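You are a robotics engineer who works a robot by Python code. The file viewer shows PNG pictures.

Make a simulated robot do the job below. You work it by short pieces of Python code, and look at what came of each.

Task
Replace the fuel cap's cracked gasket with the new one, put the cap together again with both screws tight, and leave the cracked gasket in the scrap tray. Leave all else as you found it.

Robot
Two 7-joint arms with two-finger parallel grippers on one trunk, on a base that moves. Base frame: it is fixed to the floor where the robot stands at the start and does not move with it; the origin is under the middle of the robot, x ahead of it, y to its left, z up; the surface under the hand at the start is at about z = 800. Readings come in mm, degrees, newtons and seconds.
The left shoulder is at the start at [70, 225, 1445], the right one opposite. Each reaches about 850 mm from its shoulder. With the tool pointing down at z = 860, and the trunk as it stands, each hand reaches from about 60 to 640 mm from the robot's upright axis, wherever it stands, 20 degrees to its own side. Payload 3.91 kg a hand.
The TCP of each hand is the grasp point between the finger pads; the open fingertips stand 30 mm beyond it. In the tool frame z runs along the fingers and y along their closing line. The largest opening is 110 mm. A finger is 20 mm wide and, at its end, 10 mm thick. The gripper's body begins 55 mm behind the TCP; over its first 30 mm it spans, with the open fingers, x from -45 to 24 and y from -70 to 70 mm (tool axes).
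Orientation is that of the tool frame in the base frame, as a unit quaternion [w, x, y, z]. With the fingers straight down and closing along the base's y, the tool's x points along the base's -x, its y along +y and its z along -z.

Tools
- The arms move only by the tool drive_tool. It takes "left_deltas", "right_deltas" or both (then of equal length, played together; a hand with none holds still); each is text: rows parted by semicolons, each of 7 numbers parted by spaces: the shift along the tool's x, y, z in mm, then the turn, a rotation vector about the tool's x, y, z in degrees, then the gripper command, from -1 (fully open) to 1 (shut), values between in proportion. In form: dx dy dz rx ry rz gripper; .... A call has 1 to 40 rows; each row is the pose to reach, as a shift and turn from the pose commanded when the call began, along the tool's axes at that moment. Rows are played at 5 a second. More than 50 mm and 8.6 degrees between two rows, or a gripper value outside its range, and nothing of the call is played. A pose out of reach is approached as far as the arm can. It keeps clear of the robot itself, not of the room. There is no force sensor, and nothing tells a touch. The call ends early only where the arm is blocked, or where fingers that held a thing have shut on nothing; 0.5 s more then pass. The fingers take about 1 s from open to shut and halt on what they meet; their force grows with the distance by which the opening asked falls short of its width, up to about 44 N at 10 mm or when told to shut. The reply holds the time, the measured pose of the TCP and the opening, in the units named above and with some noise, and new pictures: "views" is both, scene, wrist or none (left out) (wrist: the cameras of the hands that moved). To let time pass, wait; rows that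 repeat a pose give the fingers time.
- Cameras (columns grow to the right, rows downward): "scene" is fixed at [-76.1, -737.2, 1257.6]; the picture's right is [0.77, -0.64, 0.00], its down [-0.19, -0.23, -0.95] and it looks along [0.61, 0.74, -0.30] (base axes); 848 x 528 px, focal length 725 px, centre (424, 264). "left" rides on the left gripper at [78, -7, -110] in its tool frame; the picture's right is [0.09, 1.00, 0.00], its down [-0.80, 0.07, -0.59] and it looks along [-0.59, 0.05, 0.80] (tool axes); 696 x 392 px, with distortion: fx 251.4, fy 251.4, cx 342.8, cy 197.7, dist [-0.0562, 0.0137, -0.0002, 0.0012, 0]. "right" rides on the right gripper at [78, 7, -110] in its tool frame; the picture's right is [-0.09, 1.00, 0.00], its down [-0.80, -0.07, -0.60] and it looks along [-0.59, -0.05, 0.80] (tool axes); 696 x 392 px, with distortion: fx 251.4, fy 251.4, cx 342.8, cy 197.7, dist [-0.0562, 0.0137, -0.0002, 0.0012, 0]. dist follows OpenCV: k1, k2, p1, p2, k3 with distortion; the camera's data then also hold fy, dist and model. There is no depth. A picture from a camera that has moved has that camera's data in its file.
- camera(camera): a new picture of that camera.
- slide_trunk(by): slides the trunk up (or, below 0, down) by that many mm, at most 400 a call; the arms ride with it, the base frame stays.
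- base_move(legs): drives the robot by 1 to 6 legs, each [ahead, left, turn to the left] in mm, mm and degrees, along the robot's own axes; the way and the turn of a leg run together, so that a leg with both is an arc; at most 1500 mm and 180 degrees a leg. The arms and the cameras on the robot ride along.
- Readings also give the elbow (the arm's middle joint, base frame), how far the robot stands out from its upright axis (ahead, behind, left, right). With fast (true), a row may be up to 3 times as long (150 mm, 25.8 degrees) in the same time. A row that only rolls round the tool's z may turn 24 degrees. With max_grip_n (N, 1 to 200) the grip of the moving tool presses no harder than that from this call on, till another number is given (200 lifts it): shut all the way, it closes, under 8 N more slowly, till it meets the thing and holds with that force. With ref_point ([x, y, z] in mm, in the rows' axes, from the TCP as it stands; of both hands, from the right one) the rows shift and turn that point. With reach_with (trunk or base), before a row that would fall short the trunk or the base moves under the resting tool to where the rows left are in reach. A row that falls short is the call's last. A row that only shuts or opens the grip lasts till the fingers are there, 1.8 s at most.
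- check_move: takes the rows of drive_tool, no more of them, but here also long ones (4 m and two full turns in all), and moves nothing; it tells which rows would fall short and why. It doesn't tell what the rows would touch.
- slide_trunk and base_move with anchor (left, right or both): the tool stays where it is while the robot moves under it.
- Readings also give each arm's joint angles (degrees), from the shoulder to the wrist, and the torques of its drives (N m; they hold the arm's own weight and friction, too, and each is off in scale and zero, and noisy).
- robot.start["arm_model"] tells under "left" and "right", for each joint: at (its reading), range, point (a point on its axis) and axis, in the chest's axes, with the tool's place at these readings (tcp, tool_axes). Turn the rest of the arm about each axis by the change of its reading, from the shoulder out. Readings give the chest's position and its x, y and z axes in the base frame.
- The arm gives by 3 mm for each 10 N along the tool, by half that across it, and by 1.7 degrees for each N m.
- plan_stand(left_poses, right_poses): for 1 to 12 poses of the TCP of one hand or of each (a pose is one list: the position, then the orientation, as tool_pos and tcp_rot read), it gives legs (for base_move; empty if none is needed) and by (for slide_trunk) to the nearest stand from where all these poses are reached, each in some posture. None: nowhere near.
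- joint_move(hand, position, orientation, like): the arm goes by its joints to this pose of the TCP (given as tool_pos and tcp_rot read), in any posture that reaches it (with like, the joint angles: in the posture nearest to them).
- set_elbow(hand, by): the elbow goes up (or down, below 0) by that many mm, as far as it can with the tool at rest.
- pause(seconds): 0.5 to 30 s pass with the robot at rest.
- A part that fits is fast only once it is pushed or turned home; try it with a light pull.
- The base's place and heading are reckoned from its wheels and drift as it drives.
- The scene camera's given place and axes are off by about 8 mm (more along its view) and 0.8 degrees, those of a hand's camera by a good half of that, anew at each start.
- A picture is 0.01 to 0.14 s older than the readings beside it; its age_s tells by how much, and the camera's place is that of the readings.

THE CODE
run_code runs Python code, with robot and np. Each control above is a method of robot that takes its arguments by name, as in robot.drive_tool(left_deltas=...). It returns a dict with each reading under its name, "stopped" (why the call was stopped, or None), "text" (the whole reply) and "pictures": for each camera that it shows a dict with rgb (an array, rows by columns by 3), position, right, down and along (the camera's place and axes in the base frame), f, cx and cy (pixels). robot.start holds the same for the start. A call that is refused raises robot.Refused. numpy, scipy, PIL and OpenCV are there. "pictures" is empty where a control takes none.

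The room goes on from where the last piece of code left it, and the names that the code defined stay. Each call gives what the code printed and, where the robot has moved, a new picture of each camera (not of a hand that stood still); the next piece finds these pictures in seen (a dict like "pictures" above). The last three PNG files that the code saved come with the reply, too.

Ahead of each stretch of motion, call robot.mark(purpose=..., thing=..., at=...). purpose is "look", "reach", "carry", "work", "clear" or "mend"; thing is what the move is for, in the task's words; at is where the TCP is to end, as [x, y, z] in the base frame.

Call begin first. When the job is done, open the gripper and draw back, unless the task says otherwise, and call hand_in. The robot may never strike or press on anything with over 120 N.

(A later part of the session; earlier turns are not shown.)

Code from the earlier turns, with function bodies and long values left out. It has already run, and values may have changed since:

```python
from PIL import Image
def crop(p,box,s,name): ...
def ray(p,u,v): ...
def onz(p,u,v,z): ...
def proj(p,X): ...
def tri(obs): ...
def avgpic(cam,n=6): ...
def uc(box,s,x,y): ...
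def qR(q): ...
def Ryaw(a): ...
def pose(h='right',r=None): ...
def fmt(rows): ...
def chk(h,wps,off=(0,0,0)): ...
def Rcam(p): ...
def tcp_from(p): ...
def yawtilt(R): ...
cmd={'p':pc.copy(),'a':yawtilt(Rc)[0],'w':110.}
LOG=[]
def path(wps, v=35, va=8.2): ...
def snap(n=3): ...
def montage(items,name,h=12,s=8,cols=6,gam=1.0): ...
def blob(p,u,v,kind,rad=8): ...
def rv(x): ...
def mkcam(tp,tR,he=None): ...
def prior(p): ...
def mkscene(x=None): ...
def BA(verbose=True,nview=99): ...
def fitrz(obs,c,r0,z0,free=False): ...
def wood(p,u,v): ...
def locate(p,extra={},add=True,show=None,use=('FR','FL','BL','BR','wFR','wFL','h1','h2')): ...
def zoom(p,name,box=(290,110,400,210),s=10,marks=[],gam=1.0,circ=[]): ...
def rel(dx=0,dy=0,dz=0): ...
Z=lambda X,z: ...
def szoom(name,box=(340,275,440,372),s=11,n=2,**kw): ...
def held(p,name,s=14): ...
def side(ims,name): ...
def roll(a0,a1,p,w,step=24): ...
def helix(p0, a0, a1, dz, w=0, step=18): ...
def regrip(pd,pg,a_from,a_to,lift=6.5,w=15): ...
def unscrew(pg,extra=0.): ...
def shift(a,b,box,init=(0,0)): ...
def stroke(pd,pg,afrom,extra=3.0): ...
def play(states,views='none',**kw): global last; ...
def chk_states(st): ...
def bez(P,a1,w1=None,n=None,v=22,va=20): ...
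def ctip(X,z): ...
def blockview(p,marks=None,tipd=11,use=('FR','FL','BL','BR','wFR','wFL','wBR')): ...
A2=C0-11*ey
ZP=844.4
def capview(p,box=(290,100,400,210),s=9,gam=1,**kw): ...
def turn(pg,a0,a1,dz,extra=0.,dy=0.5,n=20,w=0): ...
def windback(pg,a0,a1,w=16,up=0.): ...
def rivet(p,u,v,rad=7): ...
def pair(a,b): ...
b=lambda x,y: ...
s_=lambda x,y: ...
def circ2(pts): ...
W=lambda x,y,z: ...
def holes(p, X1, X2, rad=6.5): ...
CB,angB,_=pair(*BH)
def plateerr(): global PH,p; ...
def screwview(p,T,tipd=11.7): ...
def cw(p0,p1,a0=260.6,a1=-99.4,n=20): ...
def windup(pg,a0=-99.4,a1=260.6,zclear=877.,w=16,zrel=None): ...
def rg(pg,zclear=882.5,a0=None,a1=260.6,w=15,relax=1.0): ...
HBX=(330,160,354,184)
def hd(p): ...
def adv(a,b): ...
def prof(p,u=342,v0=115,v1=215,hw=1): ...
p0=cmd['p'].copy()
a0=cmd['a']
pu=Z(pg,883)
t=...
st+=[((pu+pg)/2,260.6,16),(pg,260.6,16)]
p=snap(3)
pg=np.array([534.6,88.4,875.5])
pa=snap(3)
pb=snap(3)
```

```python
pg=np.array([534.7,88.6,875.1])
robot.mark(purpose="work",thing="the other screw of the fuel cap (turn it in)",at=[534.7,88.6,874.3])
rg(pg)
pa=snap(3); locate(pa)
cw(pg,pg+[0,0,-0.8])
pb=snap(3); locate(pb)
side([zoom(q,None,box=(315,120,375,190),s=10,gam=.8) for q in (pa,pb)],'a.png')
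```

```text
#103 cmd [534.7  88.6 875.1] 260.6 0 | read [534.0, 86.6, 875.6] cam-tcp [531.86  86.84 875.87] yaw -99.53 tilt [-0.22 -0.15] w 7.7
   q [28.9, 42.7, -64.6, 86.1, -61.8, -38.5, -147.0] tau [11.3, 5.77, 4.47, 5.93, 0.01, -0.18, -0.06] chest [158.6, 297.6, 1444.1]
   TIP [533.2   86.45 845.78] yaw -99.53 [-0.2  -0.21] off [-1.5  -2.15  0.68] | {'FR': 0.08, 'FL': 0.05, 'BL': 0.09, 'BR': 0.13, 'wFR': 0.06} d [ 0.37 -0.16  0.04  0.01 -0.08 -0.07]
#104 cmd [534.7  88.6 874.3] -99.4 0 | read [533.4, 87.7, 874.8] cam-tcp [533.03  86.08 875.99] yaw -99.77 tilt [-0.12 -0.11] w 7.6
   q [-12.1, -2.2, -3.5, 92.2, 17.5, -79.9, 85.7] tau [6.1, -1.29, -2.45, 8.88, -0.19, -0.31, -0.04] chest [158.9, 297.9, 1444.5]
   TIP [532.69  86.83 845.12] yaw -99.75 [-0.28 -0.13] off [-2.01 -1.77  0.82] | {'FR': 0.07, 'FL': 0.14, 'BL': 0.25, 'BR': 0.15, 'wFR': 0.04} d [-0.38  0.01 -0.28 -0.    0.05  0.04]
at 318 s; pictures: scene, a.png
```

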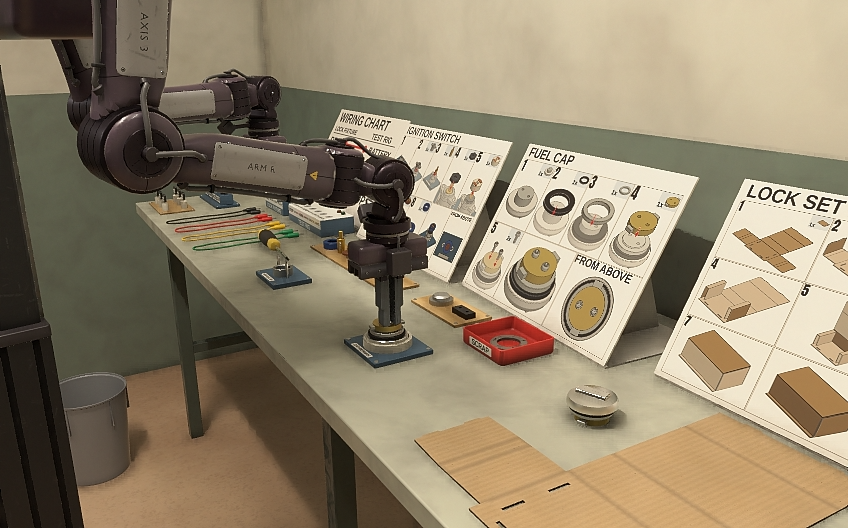

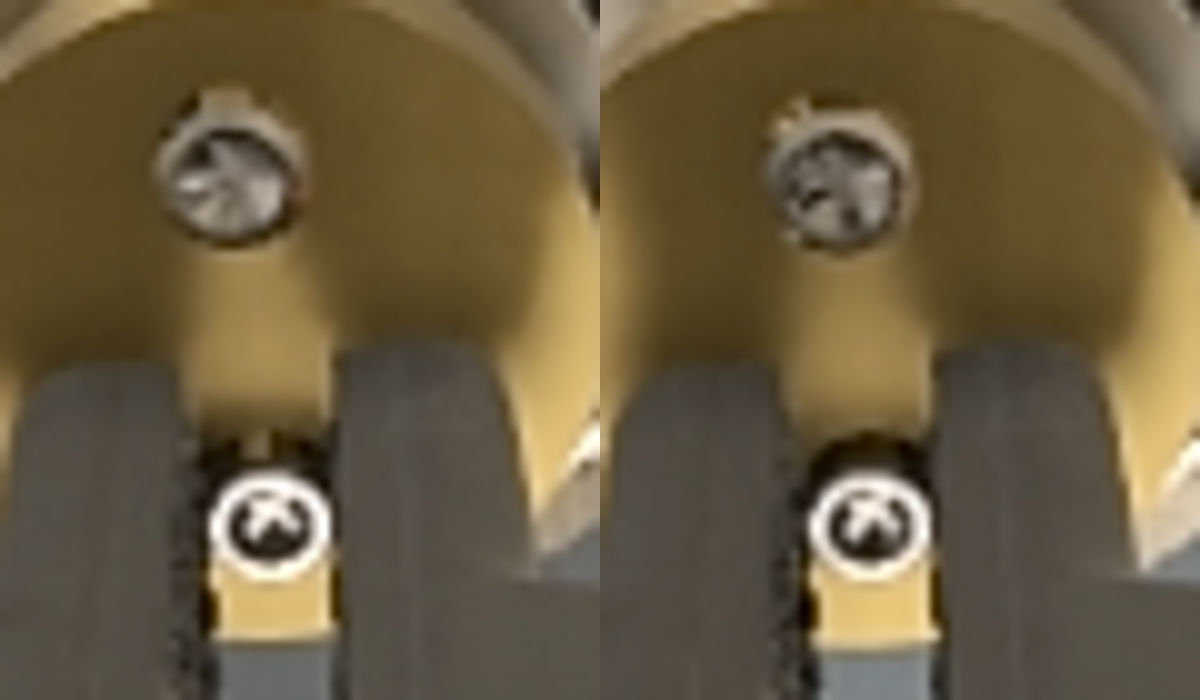

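```python
pg=np.array([534.6,88.5,875.2])
robot.mark(purpose="work",thing="the other screw of the fuel cap (turn it tight)",at=[534.6,88.5,874.5])
rg(pg)
pa=snap(3); locate(pa)
cw(pg,pg+[0,0,-0.7])
pb=snap(3); locate(pb)
side([zoom(q,None,box=(315,120,375,190),s=10,gam=.8) for q in (pa,pb)],'a.png')
```

```text
#105 cmd [534.6  88.5 875.2] 260.6 0 | read [533.2, 85.1, 876.0] cam-tcp [531.54  85.66 876.36] yaw -99.35 tilt [-0.04 -0.26] w 7.6
   q [26.2, 42.2, -60.8, 86.2, -62.4, -40.3, -149.4] tau [11.52, 4.87, 4.27, 5.59, -0.11, -0.05, -0.01] chest [159.6, 298.2, 1444.4]
   TIP [532.35  85.64 845.92] yaw -99.11 [-0.09 -0.23] off [-2.25 -2.86  0.72] | {'FR': 0.11, 'FL': 0.02, 'BL': 0.13, 'BR': 0.08, 'wFR': 0.04} d [ 0.02  0.38 -0.26  0.01  0.02  0.11]
#106 cmd [534.6  88.5 874.5] -99.4 0 | read [533.4, 85.6, 875.7] cam-tcp [532.55  85.95 875.39] yaw -99.82 tilt [-0.18 -0.24] w 7.6
   q [-11.8, -3.1, -3.7, 92.0, 22.6, -79.6, 80.7] tau [6.2, -1.94, -2.73, 8.78, -0.09, -0.25, 0.0] chest [159.8, 299.2, 1443.1]
   TIP [532.59  86.27 845.63] yaw -99.75 [-0.19 -0.18] off [-2.01 -2.23  1.13] | {'FR': 0.11, 'FL': 0.18, 'BL': 0.14, 'BR': 0.05, 'wFR': 0.05} d [-0.28  0.59  0.09  0.02  0.01  0.02]
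at 327 s; pictures: scene, a.png
```

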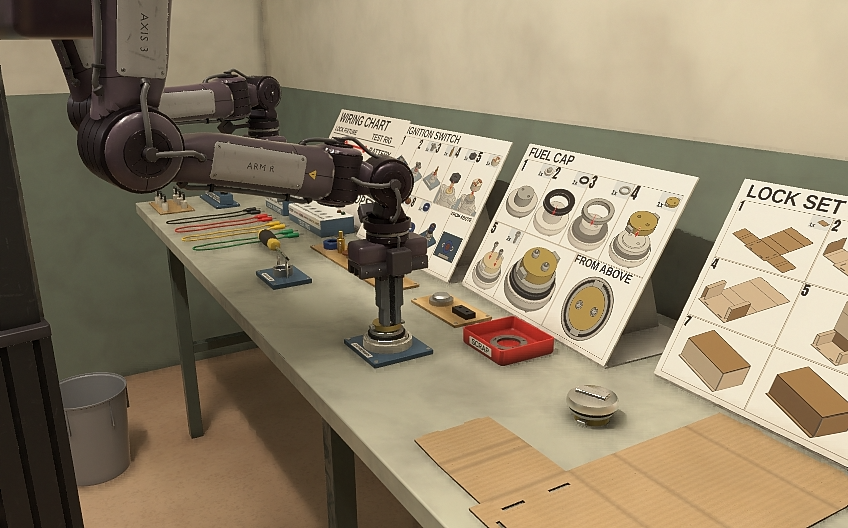

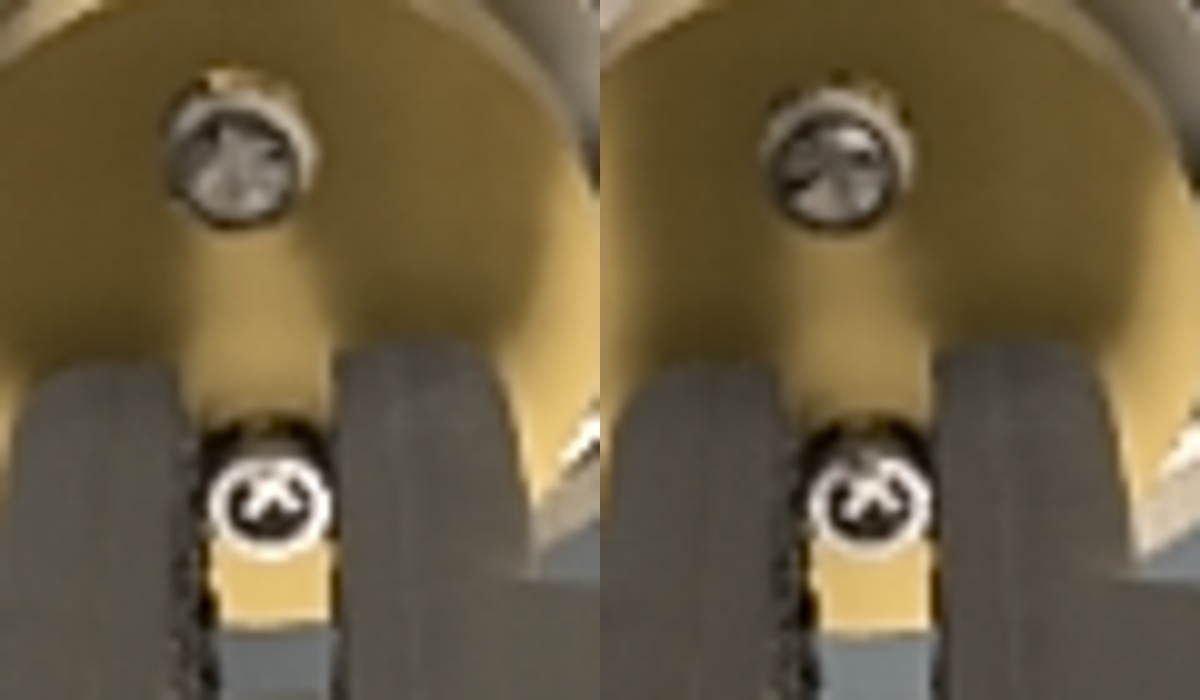

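```python
robot.mark(purpose="work",thing="the other screw of the fuel cap (turn it tight)",at=[534.6,88.5,874.5])
play(roll(cmd['a'],-134.4,cmd['p'],0,12))
pc=snap(4); locate(pc)
side([hd(q) for q in (pa,pb,pc)],'a.png')
side([hd(LOG[i]) for i in (95,96,97,98,99)],'b.png')
for i in range(94,len(LOG)): print(i,LOG[i]['cmd']['a'],LOG[i]['last']['right_width'],LOG[i]['last']['right_joint torques'][4:],round(yawtilt(LOG[i]['tR'])[0],2))
```

```text
#107 cmd [534.6  88.5 874.5] -134.4 0 | read [532.5, 86.6, 875.5] cam-tcp [531.51  86.18 876.56] yaw -134.54 tilt [-0.26 -0.22] w 7.3
   q [-9.6, -7.1, -3.3, 89.9, 40.2, -78.1, 97.2] tau [7.83, -1.77, -3.26, 8.92, -0.17, -0.13, 0.08] chest [158.4, 297.2, 1444.8]
   TIP [532.31  86.45 845.97] yaw -134.51 [-0.27 -0.15] off [-2.29 -2.05  1.47] | {'FL': 0.02, 'BL': 0.06, 'BR': 0.04} d [ 0.44  0.14 -0.06  0.02 -0.02 -0.01]
94 260.6 7.4 [-0.04, -0.07, -0.07] -99.22
95 115.6 7.4 [-0.08, 0.01, 0.01] 115.45
96 45.599999999999994 7.4 [-0.3, -0.11, 0.04] 45.59
97 -99.4 7.4 [0.06, -0.26, 0.06] -99.4
98 -134.4 7.7 [-0.04, -0.4, 0.1] -134.45
99 -189.4 7.4 [-0.25, -0.14, 0.05] 170.4
100 260.6 16.4 [0.16, -0.08, 0.01] -99.36
101 260.6 7.6 [0.1, 0.13, -0.06] -99.35
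102 -99.39999999999998 7.6 [-0.2, -0.48, -0.08] -99.82
103 260.6 7.7 [0.01, -0.18, -0.06] -99.53
104 -99.39999999999998 7.6 [-0.19, -0.31, -0.04] -99.77
105 260.6 7.6 [-0.11, -0.05, -0.01] -99.35
106 -99.39999999999998 7.6 [-0.09, -0.25, 0.0] -99.82
107 -134.4 7.3 [-0.17, -0.13, 0.08] -134.54
at 328 s; pictures: scene, right, a.png, b.png
```

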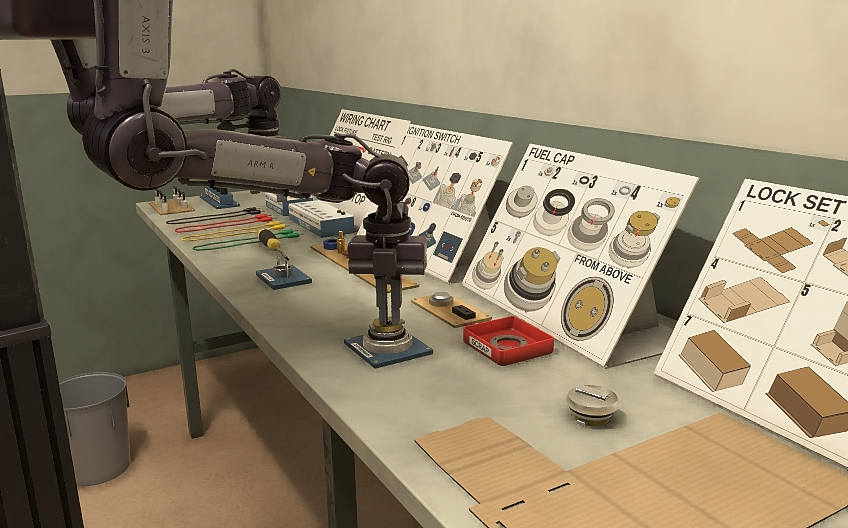

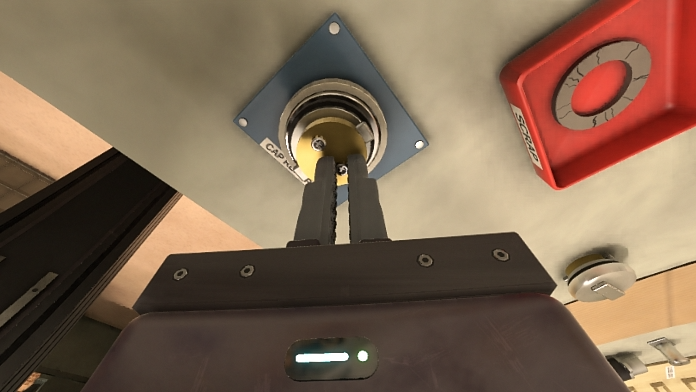

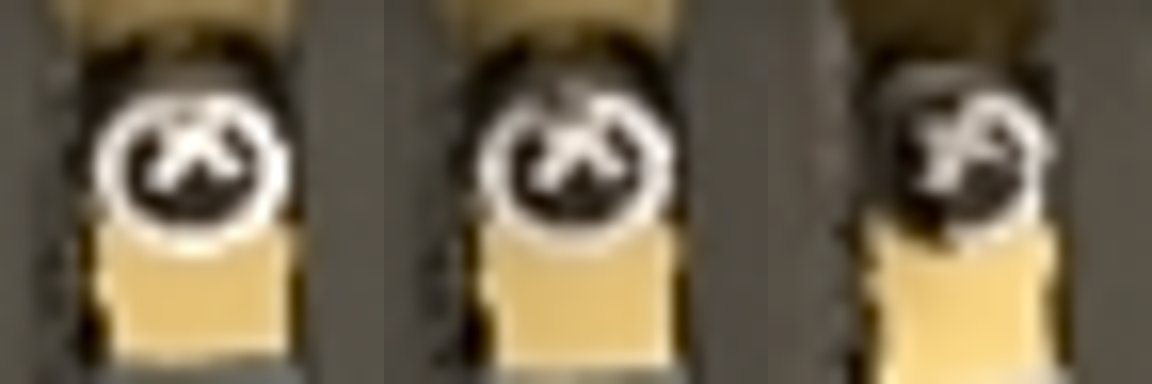

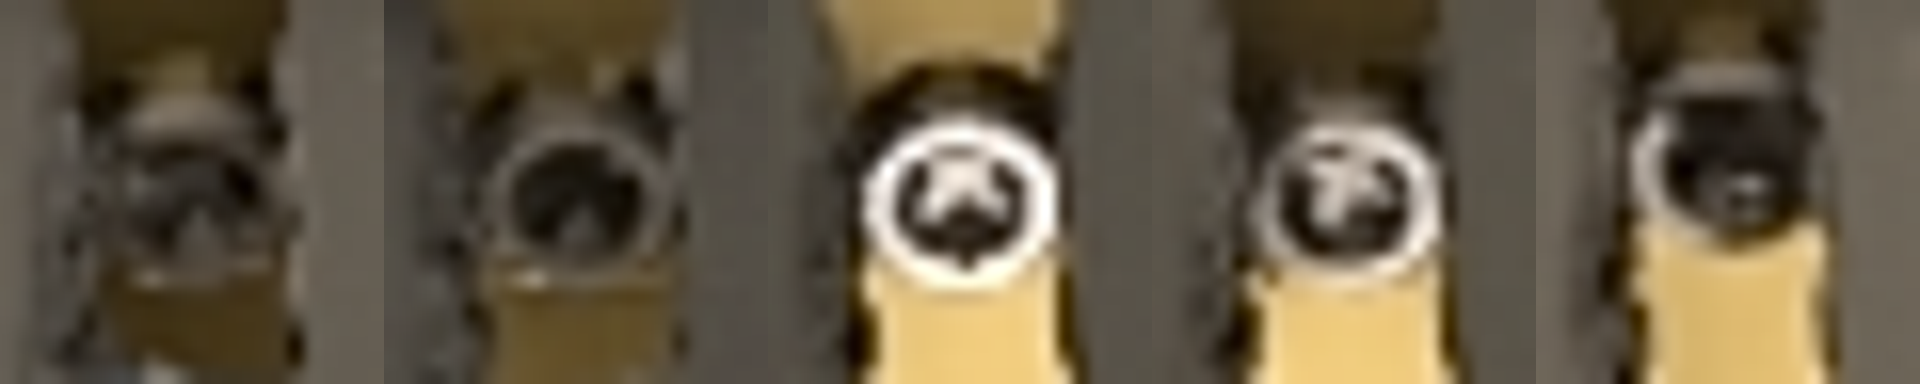

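```python
import cv2
pc2=snap(10); locate(pc2,add=False)
def rect(p,C,z,half=7,s=40,gam=.8):
    c=p['cam']; g=np.linspace(-half,half,int(2*half*s))
    XX,YY=np.meshgrid(g,-g)
    P=np.c_[C[0]+XX.ravel(),C[1]+YY.ravel(),np.full(XX.size,z)]
    uv=proj(c,P).astype(np.float32)
    im=cv2.remap(np.asarray(p['rgb'],np.float32),uv[:,0].reshape(XX.shape),uv[:,1].reshape(XX.shape),cv2.INTER_CUBIC)
    im=np.clip(im/255,0,1)**gam
    return Image.fromarray((im*255).astype(np.uint8))
side([rect(q,(532.4,86.3),848.7,6,32) for q in (LOG[104],pa,pb,pc2)],'a.png')
side([rect(LOG[i],(536.2,107.9),848.7,6,32) for i in (97,98,100,106)]+[rect(pc2,(536.2,107.9),848.7,6,32)],'b.png')
```

```text
#108 cmd [534.6  88.5 874.5] -134.4 0 | read [532.5, 86.6, 875.5] cam-tcp [531.51  86.18 876.56] yaw -134.54 tilt [-0.26 -0.22] w 7.3
   q [-9.6, -7.1, -3.3, 89.9, 40.2, -78.1, 97.2] tau [7.83, -1.77, -3.26, 8.92, -0.17, -0.13, 0.08] chest [158.4, 297.2, 1444.8]
   TIP [532.31  86.44 845.97] yaw -134.50 [-0.27 -0.15] off [-2.29 -2.06  1.47] | {'FL': 0.02, 'BL': 0.06, 'BR': 0.04} d [ 0.44  0.14 -0.06  0.02 -0.02 -0.01]
at 328 s; pictures: a.png, b.png
```

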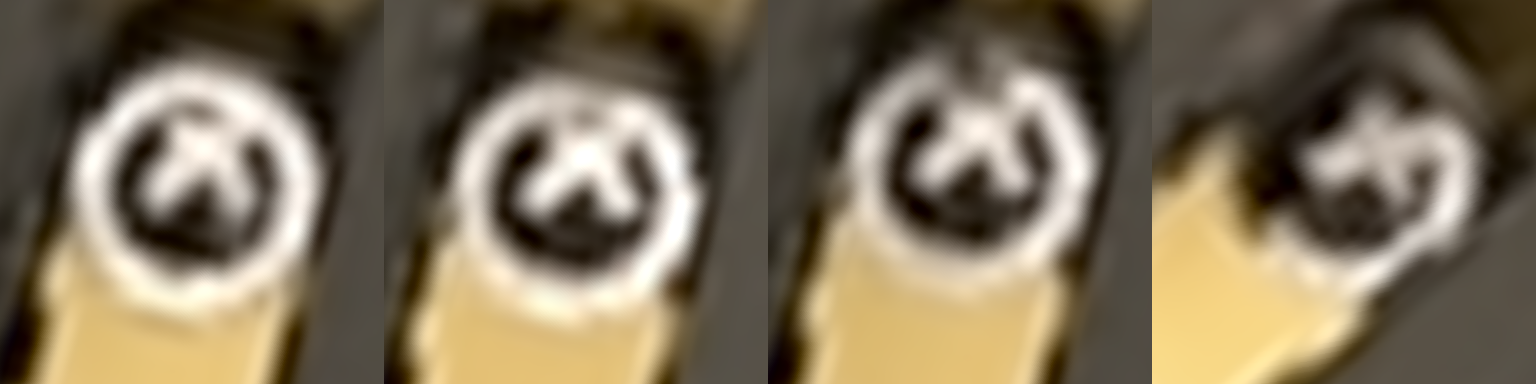

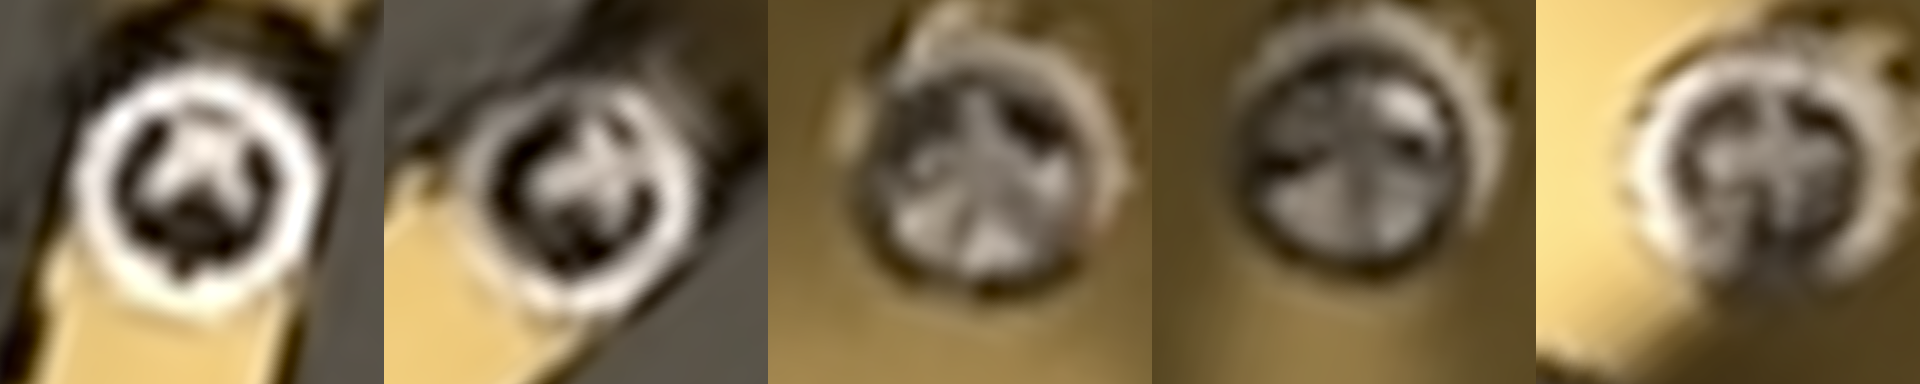

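```python
for i in range(0,len(LOG)):
    q=LOG[i]; print(i,np.round(q['cmd']['p'],1),round(q['cmd']['a'],1),round(q['cmd']['w'],1),q['last']['right_width'],q['last']['right_joint torques'][6],'cam' in q, np.round(q.get('tip',[0]),2))
```

```text
Traceback (most recent call last):
  File "code101", line 2, in <module>
    q=LOG[i]; print(i,np.round(q['cmd']['p'],1),round(q['cmd']['a'],1),round(q['cmd']['w'],1),q['last']['right_width'],q['last']['right_joint torques'][6],'cam' in q, np.round(q.get('tip',[0]),2))
                               ~^^^^^^^
KeyError: 'cmd'
at 328 s; pictures: none, as the robot has not moved
```

```python
for i in range(0,len(LOG)):
    q=LOG[i]; c=q.get('cmd',{'p':q.get('tp',[0]),'a':np.nan,'w':np.nan}); l=q.get('last',{})
    print(i,np.round(c['p'],1),round(c['a'],1),round(c['w'],1),l.get('right_width'),l.get('right_joint torques',[0]*7)[6],'cam' in q, np.round(q.get('tip',[0]),2))
```

```text
0 [591.7 227.6 976.1] nan nan 110.1 -0.1 True [0]
1 [560. 160. 945.] -40.0 60.0 60.4 -0.11 True [0]
2 [543. 122. 920.] -72.0 30.0 29.7 -0.03 True [0]
3 [537.5 107.5 900. ] -99.0 18.0 17.9 -0.06 True [0]
4 [538.2 110.  881. ] -99.4 16.0 17.9 -0.05 True [535.94 108.62 851.76]
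5 [538.7 109.7 874.2] -99.4 0 7.9 -0.08 True [537.03 107.79 844.87]
6 [538.7 109.7 874.2] -19.4 0.0 7.8 -0.11 True [536.7  107.99 844.7 ]
7 [538.7 109.7 874.2] 110.6 0.0 7.5 -0.09 True [536.58 108.25 845.37]
8 [538.7 109.7 874.2] 260.6 0.0 7.5 -0.09 True [536.7  107.22 845.96]
9 [538.7 110.2 877.2] 260.6 0.0 7.5 -0.01 True [536.4  106.9  846.43]
10 [538.7 110.6 879.7] 260.6 0.0 7.5 -0.05 True [536.56 107.34 848.9 ]
11 [538.3 110.  883. ] -99.4 15 15.3 -0.04 True [535.58 107.56 853.99]
12 [538.7 110.3 874.9] -99.4 0 7.5 -0.04 True [536.52 108.26 846.12]
13 [538.7 110.3 876.1] 260.6 0 7.4 -0.05 True [536.6  107.46 847.24]
14 [538.7 110.9 879.7] 260.6 0.0 7.4 -0.01 True [536.33 108.15 849.44]
15 [538.7 110.3 875.6] -99.4 0 7.5 -0.12 True [536.3  108.48 846.41]
16 [538.7 110.8 879.2] 260.6 0 7.4 -0.05 True [536.48 107.44 848.07]
17 [538.7 111.2 880.8] 305.6 0 7.4 0.0 True [537.93 108.83 850.4 ]
18 [538.7 110.3 876.3] -99.4 0 7.4 -0.09 True [536.36 107.62 847.93]
19 [538.7 110.8 880.3] 260.6 0 7.0 0.0 True [536.86 107.96 850.34]
20 [538.7 110.6 876.3] -99.4 0 7.6 -0.08 True [536.54 107.82 847.24]
21 [538.7 111.1 880.3] 260.6 0 7.5 -0.08 True [537.17 108.2  850.95]
22 [538.3 111.1 904.3] 260.6 0.0 7.5 -0.01 True [536.61 107.72 875.46]
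23 [713.2 128.  865. ] 80.6 0.0 7.5 -0.11 True [711.29 125.45 835.39]
24 [713.3 128.2 857.5] 80.6 0.0 7.5 0.0 True [711.86 124.99 827.43]
25 [713.3 128.8 850.5] 80.6 0 7.5 -0.05 True [711.54 126.66 820.52]
26 [713.3 128.  847.7] 80.6 0 7.5 0.01 True [711.36 126.28 817.24]
27 [711.3 128.  866.7] 80.6 16 15.4 -0.14 True [708.47 125.38 837.55]
28 [534.8  88.4 882. ] -109.4 16 15.4 -0.08 True [531.2   86.42 854.07]
29 [535.3  88.8 874. ] -109.4 0 7.3 -0.12 True [532.56  86.42 846.61]
30 [535.3  89.3 875.8] 260.6 0 7.3 -0.08 True [533.2   86.09 847.16]
31 [535.3  88.8 874.6] -109.4 0 7.6 -0.1 True [533.29  86.13 845.06]
32 [535.3  89.3 875.8] 260.6 0 7.6 -0.12 True [533.28  86.4  845.87]
33 [535.3  88.8 875. ] -109.4 0 7.6 -0.02 True [533.77  86.43 846.04]
34 [535.3  89.3 876.2] 260.6 0 7.6 -0.06 True [533.5   86.71 846.93]
35 [535.3  88.8 875.5] -109.4 0 7.8 -0.06 True [533.16  85.98 847.24]
36 [535.3  89.3 876.7] 260.6 0 7.8 -0.08 True [533.3   85.84 848.06]
37 [535.3  89.  876.2] -109.4 0 7.5 -0.11 True [533.28  86.78 847.47]
38 [535.3  89.5 880.9] 260.6 0 7.4 -0.03 True [534.73  85.95 852.18]
39 [535.1  89.7 900.9] 260.6 0.0 7.4 -0.08 True [533.4   86.97 872.2 ]
40 [709.8 106.3 858.7] 80.6 0 7.4 -0.15 True [708.58 104.99 828.09]
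41 [709.4 104.7 858.7] 80.6 0 7.4 0.03 True [706.33 102.69 828.39]
42 [710.1 105.6 854.8] 80.6 0 7.4 0.01 True [707.13 103.62 825.08]
43 [710.6 105.6 847.6] 80.6 0 7.4 0.0 True [709.04 104.25 816.92]
44 [537.8  99.5 881.6] -9.4 62 62.4 -0.07 True [535.71  97.66 851.67]
45 [537.8  99.2 866.3] -9.5 0 43.3 -0.03 True [536.    97.69 836.53]
46 [537.8  99.2 890.3] -9.5 0.0 42.9 0.0 True [535.5   97.57 860.68]
47 [480.2 -19.9 829.9] -9.5 0 42.9 -0.06 True [478.01 -21.92 800.85]
48 [536.7  99.  872.3] -9.4 64 63.9 -0.07 True [535.32  98.02 843.43]
49 [536.6  99.2 859.4] -9.4 0 49.7 -0.1 True [534.38  98.12 830.33]
50 [536.6  99.2 879.4] -9.4 0.0 49.7 -0.09 True [535.01  97.91 849.09]
51 [558.  -34.3 829.7] -9.4 0 49.7 -0.07 True [556.27 -36.4  800.38]
52 [536.6  99.2 868.2] -9.4 68 68.1 -0.09 True [535.29  97.32 839.19]
53 [536.5  99.6 855.1] -9.4 0 55.7 -0.05 True [533.61  97.42 825.51]
54 [536.5  99.6 861.1] -9.4 0.0 55.3 -0.03 True [534.16  97.87 831.75]
55 [678.4 -20.9 833.7] -10 0 55.3 -0.04 True [678.06 -21.73 804.51]
56 [724.3 189.5 859.7] -9.4 70 68.4 -0.06 True [722.77 186.85 830.05]
57 [724.  189.8 843.5] -9.4 0 55.2 -0.02 True [721.35 188.38 813.57]
58 [536.6  99.1 869.4] -9.4 0 55.2 -0.11 True [534.29  97.74 840.51]
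59 [535.7  99.2 863. ] -9.4 0 55.2 -0.09 True [533.95  96.96 833.94]
60 [535.7  99.2 853.2] -9.4 0 55.2 -0.05 True [533.26  96.7  824.88]
61 [535.7  99.2 871.2] -9.4 68 68.2 0.01 True [533.24  97.09 841.75]
62 [558.2 -34.5 841.3] -9.4 66 65.2 0.01 True [556.09 -36.43 811.31]
63 [558.9 -34.2 830.1] -9.4 0 49.5 -0.06 True [556.83 -37.22 800.9 ]
64 [536.2  98.6 869.3] -9.4 0 49.5 -0.11 True [533.76  96.86 838.99]
65 [536.3  98.6 864.6] -9.4 0 49.5 -0.11 True [534.2   97.12 835.05]
66 [536.3  98.6 857.8] -9.4 0 49.5 -0.12 True [534.16  96.65 830.1 ]
67 [536.3  98.6 872.8] -9.4 64 64.6 -0.08 True [533.    96.61 842.71]
68 [480.6 -18.6 843.3] -9.4 60 61.5 -0.04 True [479.39 -21.08 813.08]
69 [480.4 -19.5 830.7] -9.4 0 43.2 -0.04 True [477.94 -21.76 801.36]
70 [536.3  98.8 869.7] -9.0 0 43.2 -0.09 True [534.48  95.88 840.23]
71 [536.2  99.  867.4] -8.7 0 43.2 -0.14 True [533.85  97.5  837.91]
72 [536.2  98.7 883.2] -8.7 56 56.2 -0.06 True [534.4   97.84 853.84]
73 [710.2 105.6 856. ] 80.6 16 15.3 -0.02 True [707.5  104.21 826.57]
74 [710.6 106.2 846. ] 80.6 0 7.6 -0.06 True [709.11 103.81 816.35]
75 [534.1  89.1 891. ] 260.6 0 7.5 -0.07 True [532.09  87.2  861.87]
76 [533.9  89.2 882.6] 260.6 0 7.5 -0.04 True [532.16  87.36 853.22]
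77 [533.9  88.8 876.4] 260.6 0 7.5 -0.07 True [532.71  86.95 848.31]
78 [534.7  88.6 874.6] -99.4 0 7.5 -0.05 True [532.4   86.6  846.58]
79 [534.1  88.6 876.2] 260.6 0 7.5 -0.03 True [532.1   86.87 847.36]
80 [534.6  88.5 875. ] -99.4 0 7.5 -0.06 True [532.64  86.69 846.38]
81 [534.6  88.5 891.3] -99.4 16 15.7 -0.1 True [532.37  87.29 861.28]
82 [713.8 127.4 846. ] 80.6 16 15.7 -0.1 True [711.15 125.34 816.67]
83 [713.8 127.4 846. ] 80.6 0 7.4 -0.03 True [711.46 125.13 816.83]
84 [538.  110.3 890.6] 260.6 0 7.4 -0.02 True [535.46 109.07 862.15]
85 [538.1 110.2 882.8] 260.6 0 7.4 -0.13 True [535.46 108.3  854.11]
86 [538.3 110.2 876.2] 260.6 0 7.4 -0.11 True [536.55 108.4  848.  ]
87 [538.3 110.2 874.6] -99.4 0 7.4 -0.03 True [536.82 108.81 847.23]
88 [538.2 109.8 875.6] 260.6 0 7.4 -0.01 True [536.13 107.96 846.31]
89 [538.2 109.8 874.6] -99.4 0 7.4 0.0 True [535.94 107.35 845.68]
90 [538.2 109.8 874.8] 260.6 0 7.4 -0.04 True [535.87 107.5  845.24]
91 [538.2 109.8 873.8] -99.4 0 7.4 -0.03 True [535.89 107.78 844.76]
92 [538.2 109.8 875.6] 260.6 0 7.4 -0.06 True [535.93 107.36 846.48]
93 [538.2 109.8 874.6] -99.4 0 7.4 0.01 True [535.46 106.8  845.7 ]
94 [538.3 109.9 875. ] 260.6 0 7.4 -0.07 True [536.19 108.04 845.68]
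95 [538.3 109.9 874.7] 115.6 0 7.4 0.01 True [536.53 108.16 844.9 ]
96 [538.3 109.9 874.5] 45.6 0 7.4 0.04 True [535.45 107.79 845.17]
97 [538.3 109.9 874.2] -99.4 0 7.4 0.06 True [536.54 108.61 845.33]
98 [538.3 109.9 874.6] -134.4 0 7.7 0.1 True [536.61 108.2  845.23]
99 [538.3 109.9 874.6] -189.4 0 7.4 0.05 True [536.18 107.62 845.93]
100 [534.4  88.4 875.8] 260.6 16 16.4 0.01 True [531.94  86.2  847.47]
101 [534.6  88.4 875.5] 260.6 0 7.6 -0.06 True [532.05  85.92 846.98]
102 [534.6  88.4 874.7] -99.4 0 7.6 -0.08 True [532.22  85.78 846.04]
103 [534.7  88.6 875.1] 260.6 0 7.7 -0.06 True [533.2   86.45 845.78]
104 [534.7  88.6 874.3] -99.4 0 7.6 -0.04 True [532.69  86.83 845.12]
105 [534.6  88.5 875.2] 260.6 0 7.6 -0.01 True [532.35  85.64 845.92]
106 [534.6  88.5 874.5] -99.4 0 7.6 0.0 True [532.59  86.27 845.63]
107 [534.6  88.5 874.5] -134.4 0 7.3 0.08 True [532.31  86.45 845.97]
108 [534.6  88.5 874.5] -134.4 0 7.3 0.08 True [532.31  86.44 845.97]
at 328 s; pictures: none, as the robot has not moved
```

```python
from PIL import ImageDraw
def lab(im,t):
    ImageDraw.Draw(im).text((4,4),t,fill=(0,255,0)); return im
def grid(rows,name):
    W=max(sum(i.width for i in r) for r in rows); H=sum(r[0].height for r in rows)
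    M=Image.new('RGB',(W,H)); y=0
    for r in rows:
        x=0
        for i in r: M.paste(i,(x,y)); x+=i.width
        y+=r[0].height
    M.save(name)
a1=(536.3,107.8); a2=(532.6,86.2)
grid([[lab(rect(LOG[i],a1,z,6,26),'A1 #%d'%i) for i,z in ((3,848.7),(4,848.7),(5,848.7),(8,849.5),(12,849.5),(15,850.3))],
      [lab(rect(LOG[i],a2,z,6,26),'A2 #%d'%i) for i,z in ((3,848.7),(28,848.7),(29,848.7),(30,849.5),(31,849.5),(32,850.3))],
      [lab(rect(LOG[i],a1,z,6,26),'A1 #%d'%i) for i,z in ((21,852.5),(86,852.5),(87,851.9),(89,851.1),(93,849.5),(97,848.7))],
      [lab(rect(LOG[i],a2,z,6,26),'A2 #%d'%i) for i,z in ((37,852),(77,852.5),(78,851.9),(80,851.1),(102,850.3),(106,848.7))]],'a.png')
```

```text
at 328 s; pictures: a.png
```

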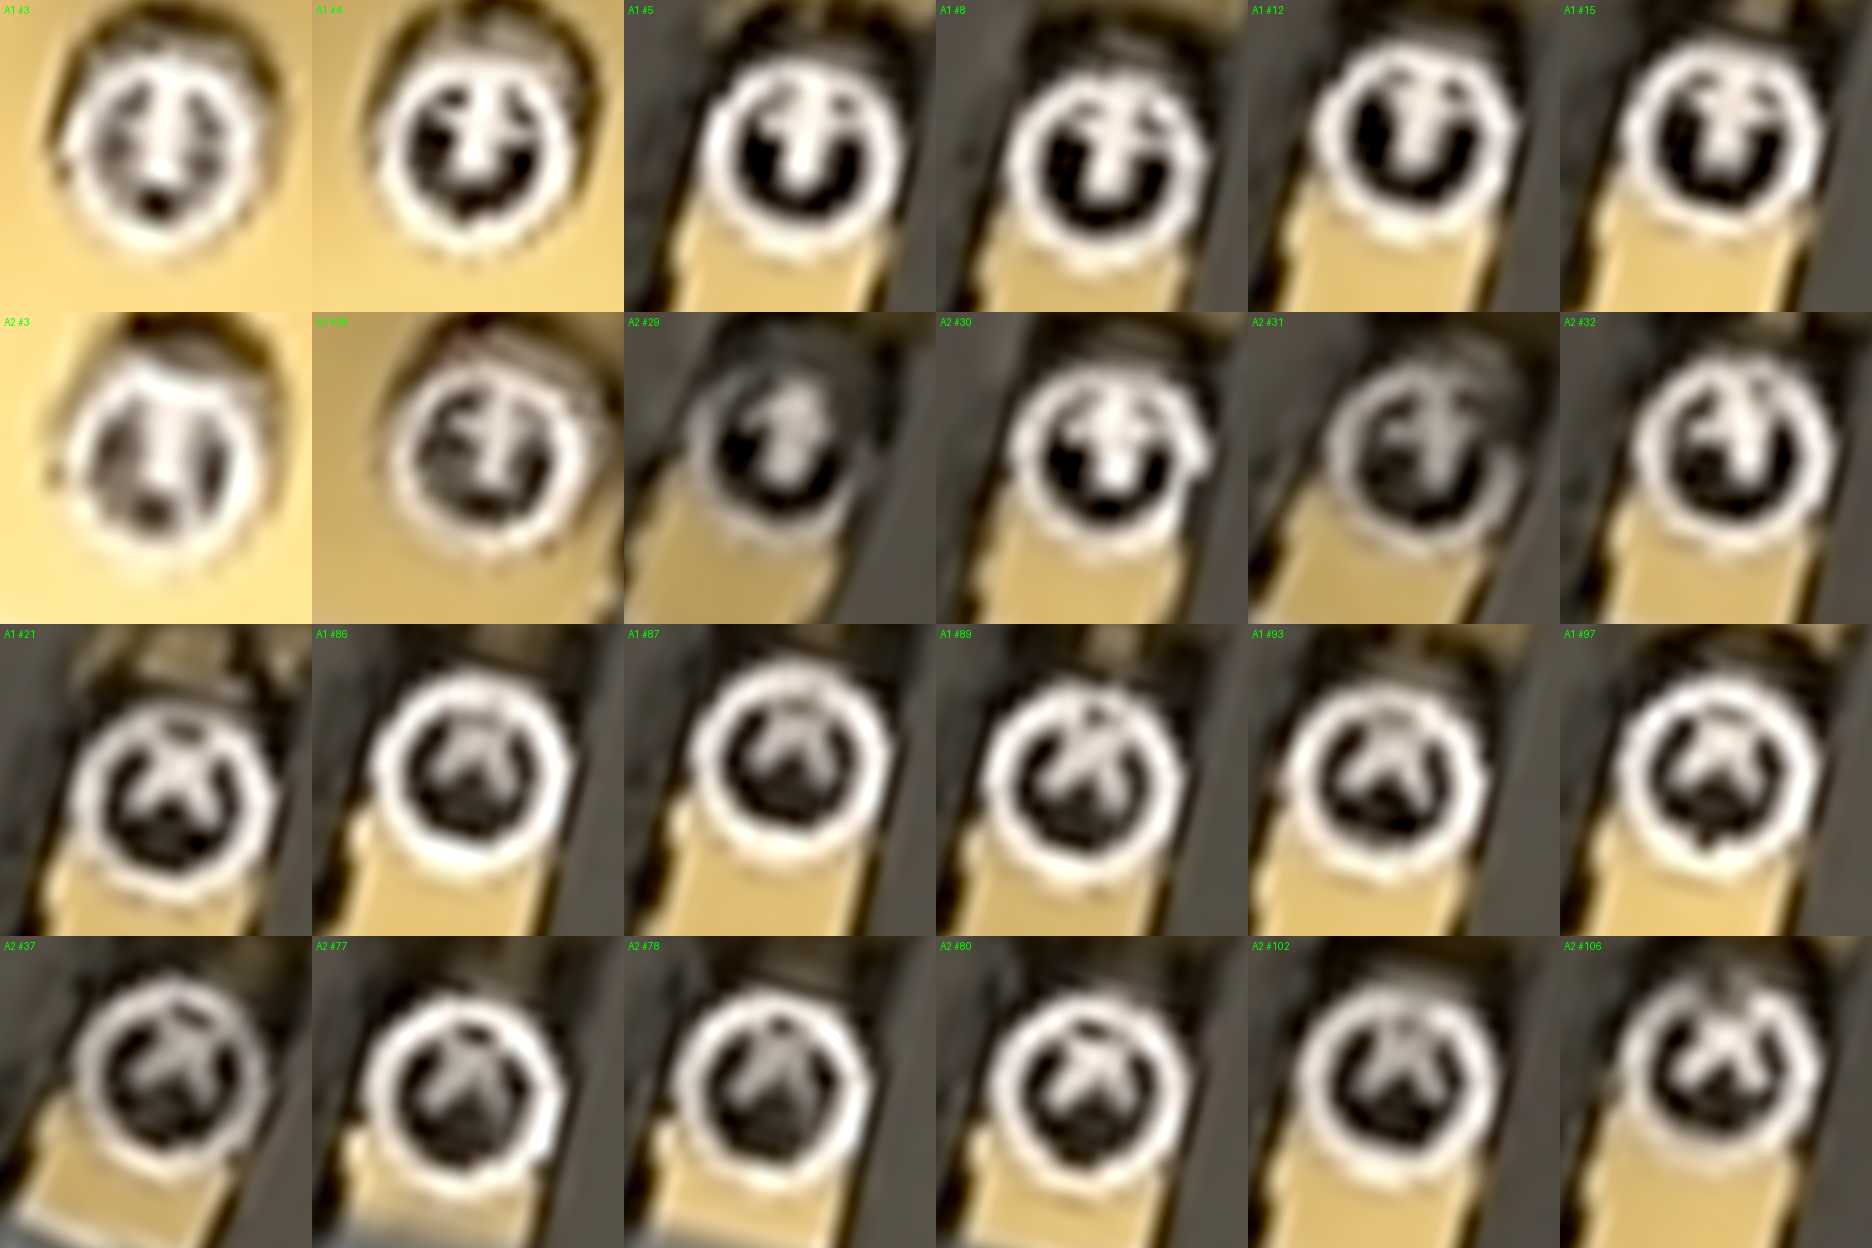

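```python
print(chk_states(roll(cmd['a'],-279.4,cmd['p'],0,12))[:1500])
for j in robot.start['arm_model']['right']['joints'] if isinstance(robot.start['arm_model']['right'],dict) and 'joints' in robot.start['arm_model']['right'] else []: print(j['range'])
```

```text
right hand would fall short: row 8, 9, 10, 11, 12, 13 (row 8: the arm would meet the robot's body; short by 0.0 mm and 7.0 degrees; another posture of the arm reaches the last pose; with reach_with the robot looks for a place from which the rows are in reach)
at 328 s; pictures: scene
```

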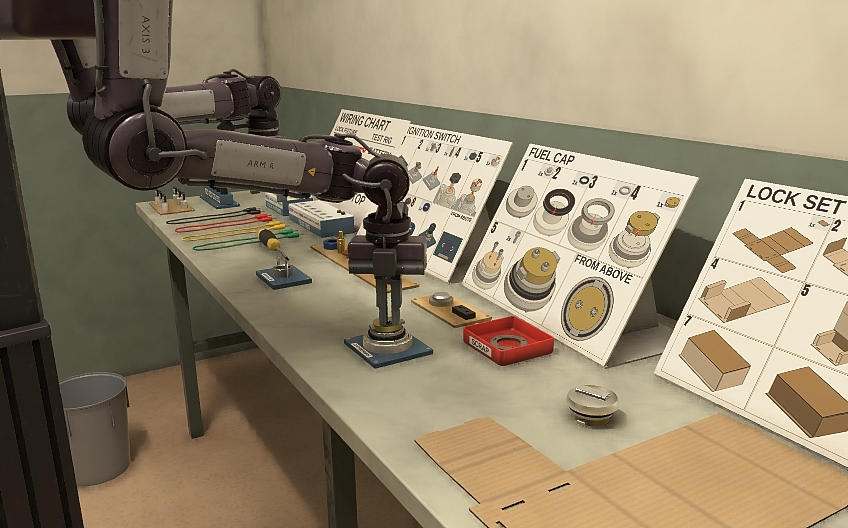

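```python
robot.mark(purpose="work",thing="the other screw of the fuel cap (turn it tight)",at=[534.6,88.5,874.1])
p0=cmd['p'].copy()
cw(p0,p0+[0,0,-0.4],a0=cmd['a'],a1=-204.4,n=6)
pd=snap(12); locate(pd)
side([lab(rect(q,a2,848.7,6,36,g),'%.0f'%q['cmd']['a']) for q,g in ((pb,.8),(pc2,.8),(pd,.8),(pd,.45))],'a.png')
```

```text
#109 cmd [534.6  88.5 874.1] -204.4 0 | read [532.5, 87.2, 876.3] cam-tcp [531.93  88.32 876.65] yaw 155.68 tilt [-0.23 -0.19] w 7.4
   q [-8.5, -9.3, -2.2, 88.9, 46.8, -76.7, 159.1] tau [7.25, -1.65, -1.98, 8.19, 0.14, -0.04, 0.19] chest [158.1, 297.6, 1444.8]
   TIP [531.82  87.06 845.88] yaw 155.95 [-0.28 -0.21] off [-2.78 -1.44  1.78] | {'FR': 0.12, 'FL': 0.13, 'BL': 0.1, 'BR': 0.12} d [-0.25 -0.59 -0.6  -0.03  0.03  0.11]
at 330 s; pictures: scene, right, a.png
```

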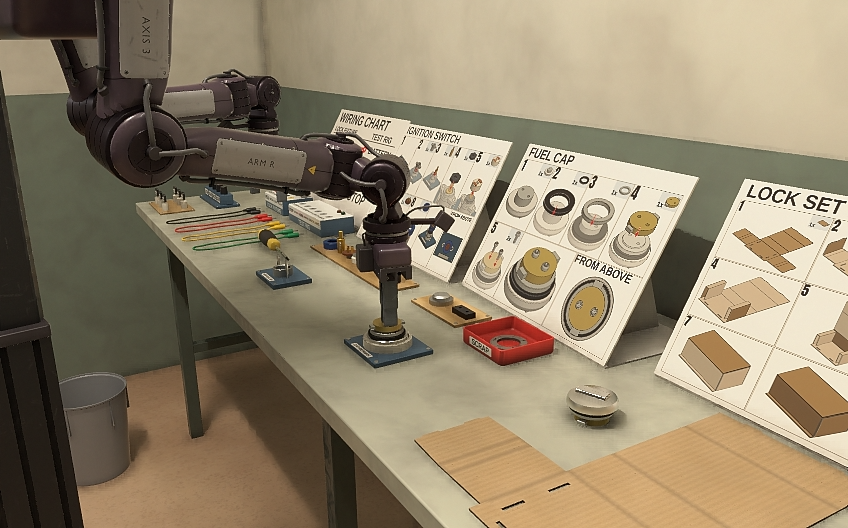

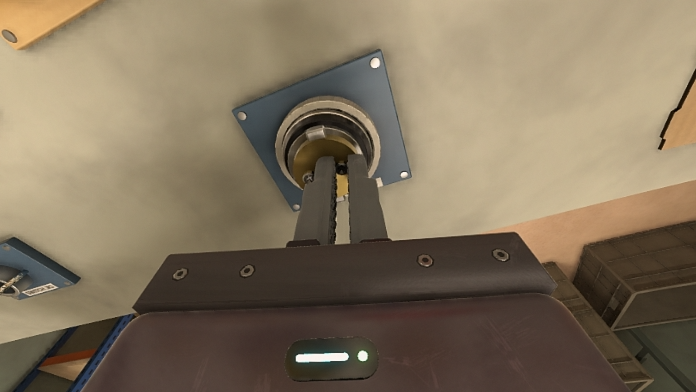

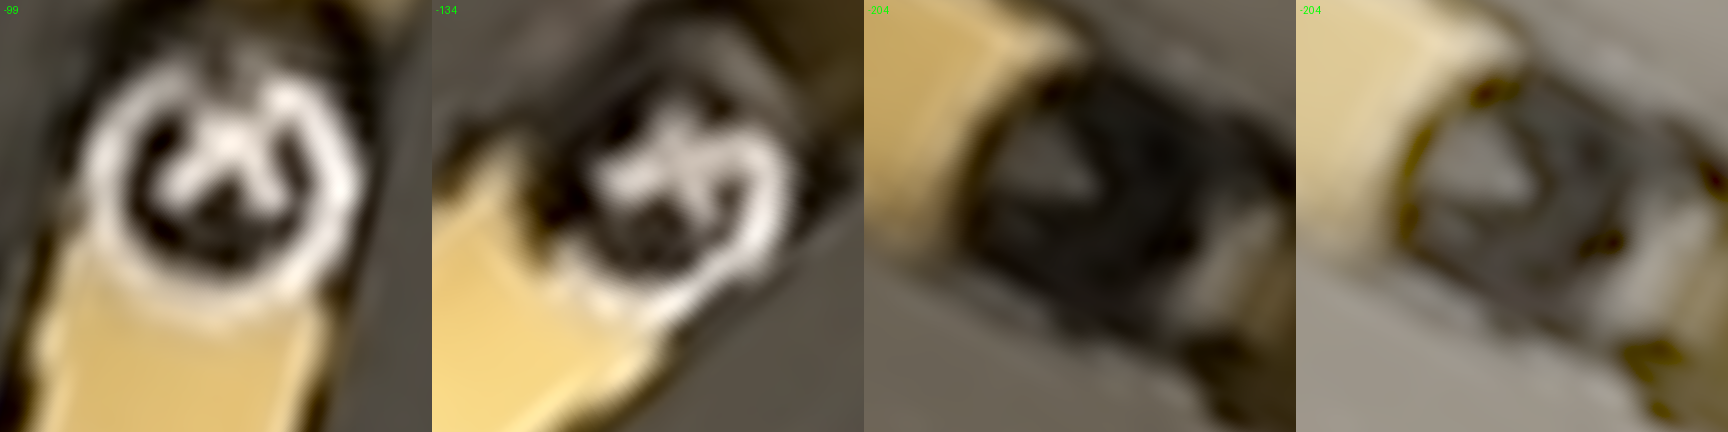

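```python
pe=np.array([537.5,107.5,900.])
robot.mark(purpose="clear",thing="the fuel cap",at=[537.5,107.5,900.])
p0=cmd['p'].copy(); a0=cmd['a']
st=[(p0+[0,0,1],a0,13),(Z(p0,883),a0,13)]
n=13; P0,P1,P2=Z(p0,883),Z(p0,896),pe
for i in range(1,n+1):
    t=i/n; st.append(((1-t)**2*P0+2*t*(1-t)*P1+t*t*P2,a0+(-99-a0)*t,13 if i<2 else 18))
play(st)
pf=snap(12); locate(pf)
side([zoom(q,None,box=(295,120,395,250),s=8,gam=.8) for q in (LOG[3],pf)],'a.png')
grid([[lab(rect(q,A,848.7,7,30),n_) for q,n_ in ((LOG[3],'orig'),(pf,'now'))] for A in (a1,a2)],'b.png')
```

```text
#110 cmd [537.5 107.5 900. ] -99.0 18 | read [534.9, 107.8, 902.3] cam-tcp [535.54 105.78 900.78] yaw -98.78 tilt [-0.08 -0.04] w 18.4
   q [-12.6, 0.7, -6.8, 97.1, 7.1, -84.4, 98.5] tau [6.22, -0.77, -1.06, 9.5, 0.09, -0.11, 0.0] chest [158.6, 297.2, 1444.9]
   TIP [535.37 106.8  871.62] yaw -98.68 [-0.16 -0.06] off [-2.13 -0.7   1.62] | {'FL': 0.09, 'BL': 0.1, 'BR': 0.18, 'wFR': 0.1} d [ 0.23  0.04  0.07 -0.    0.    0.  ]
at 333 s; pictures: scene, right, a.png, b.png
```

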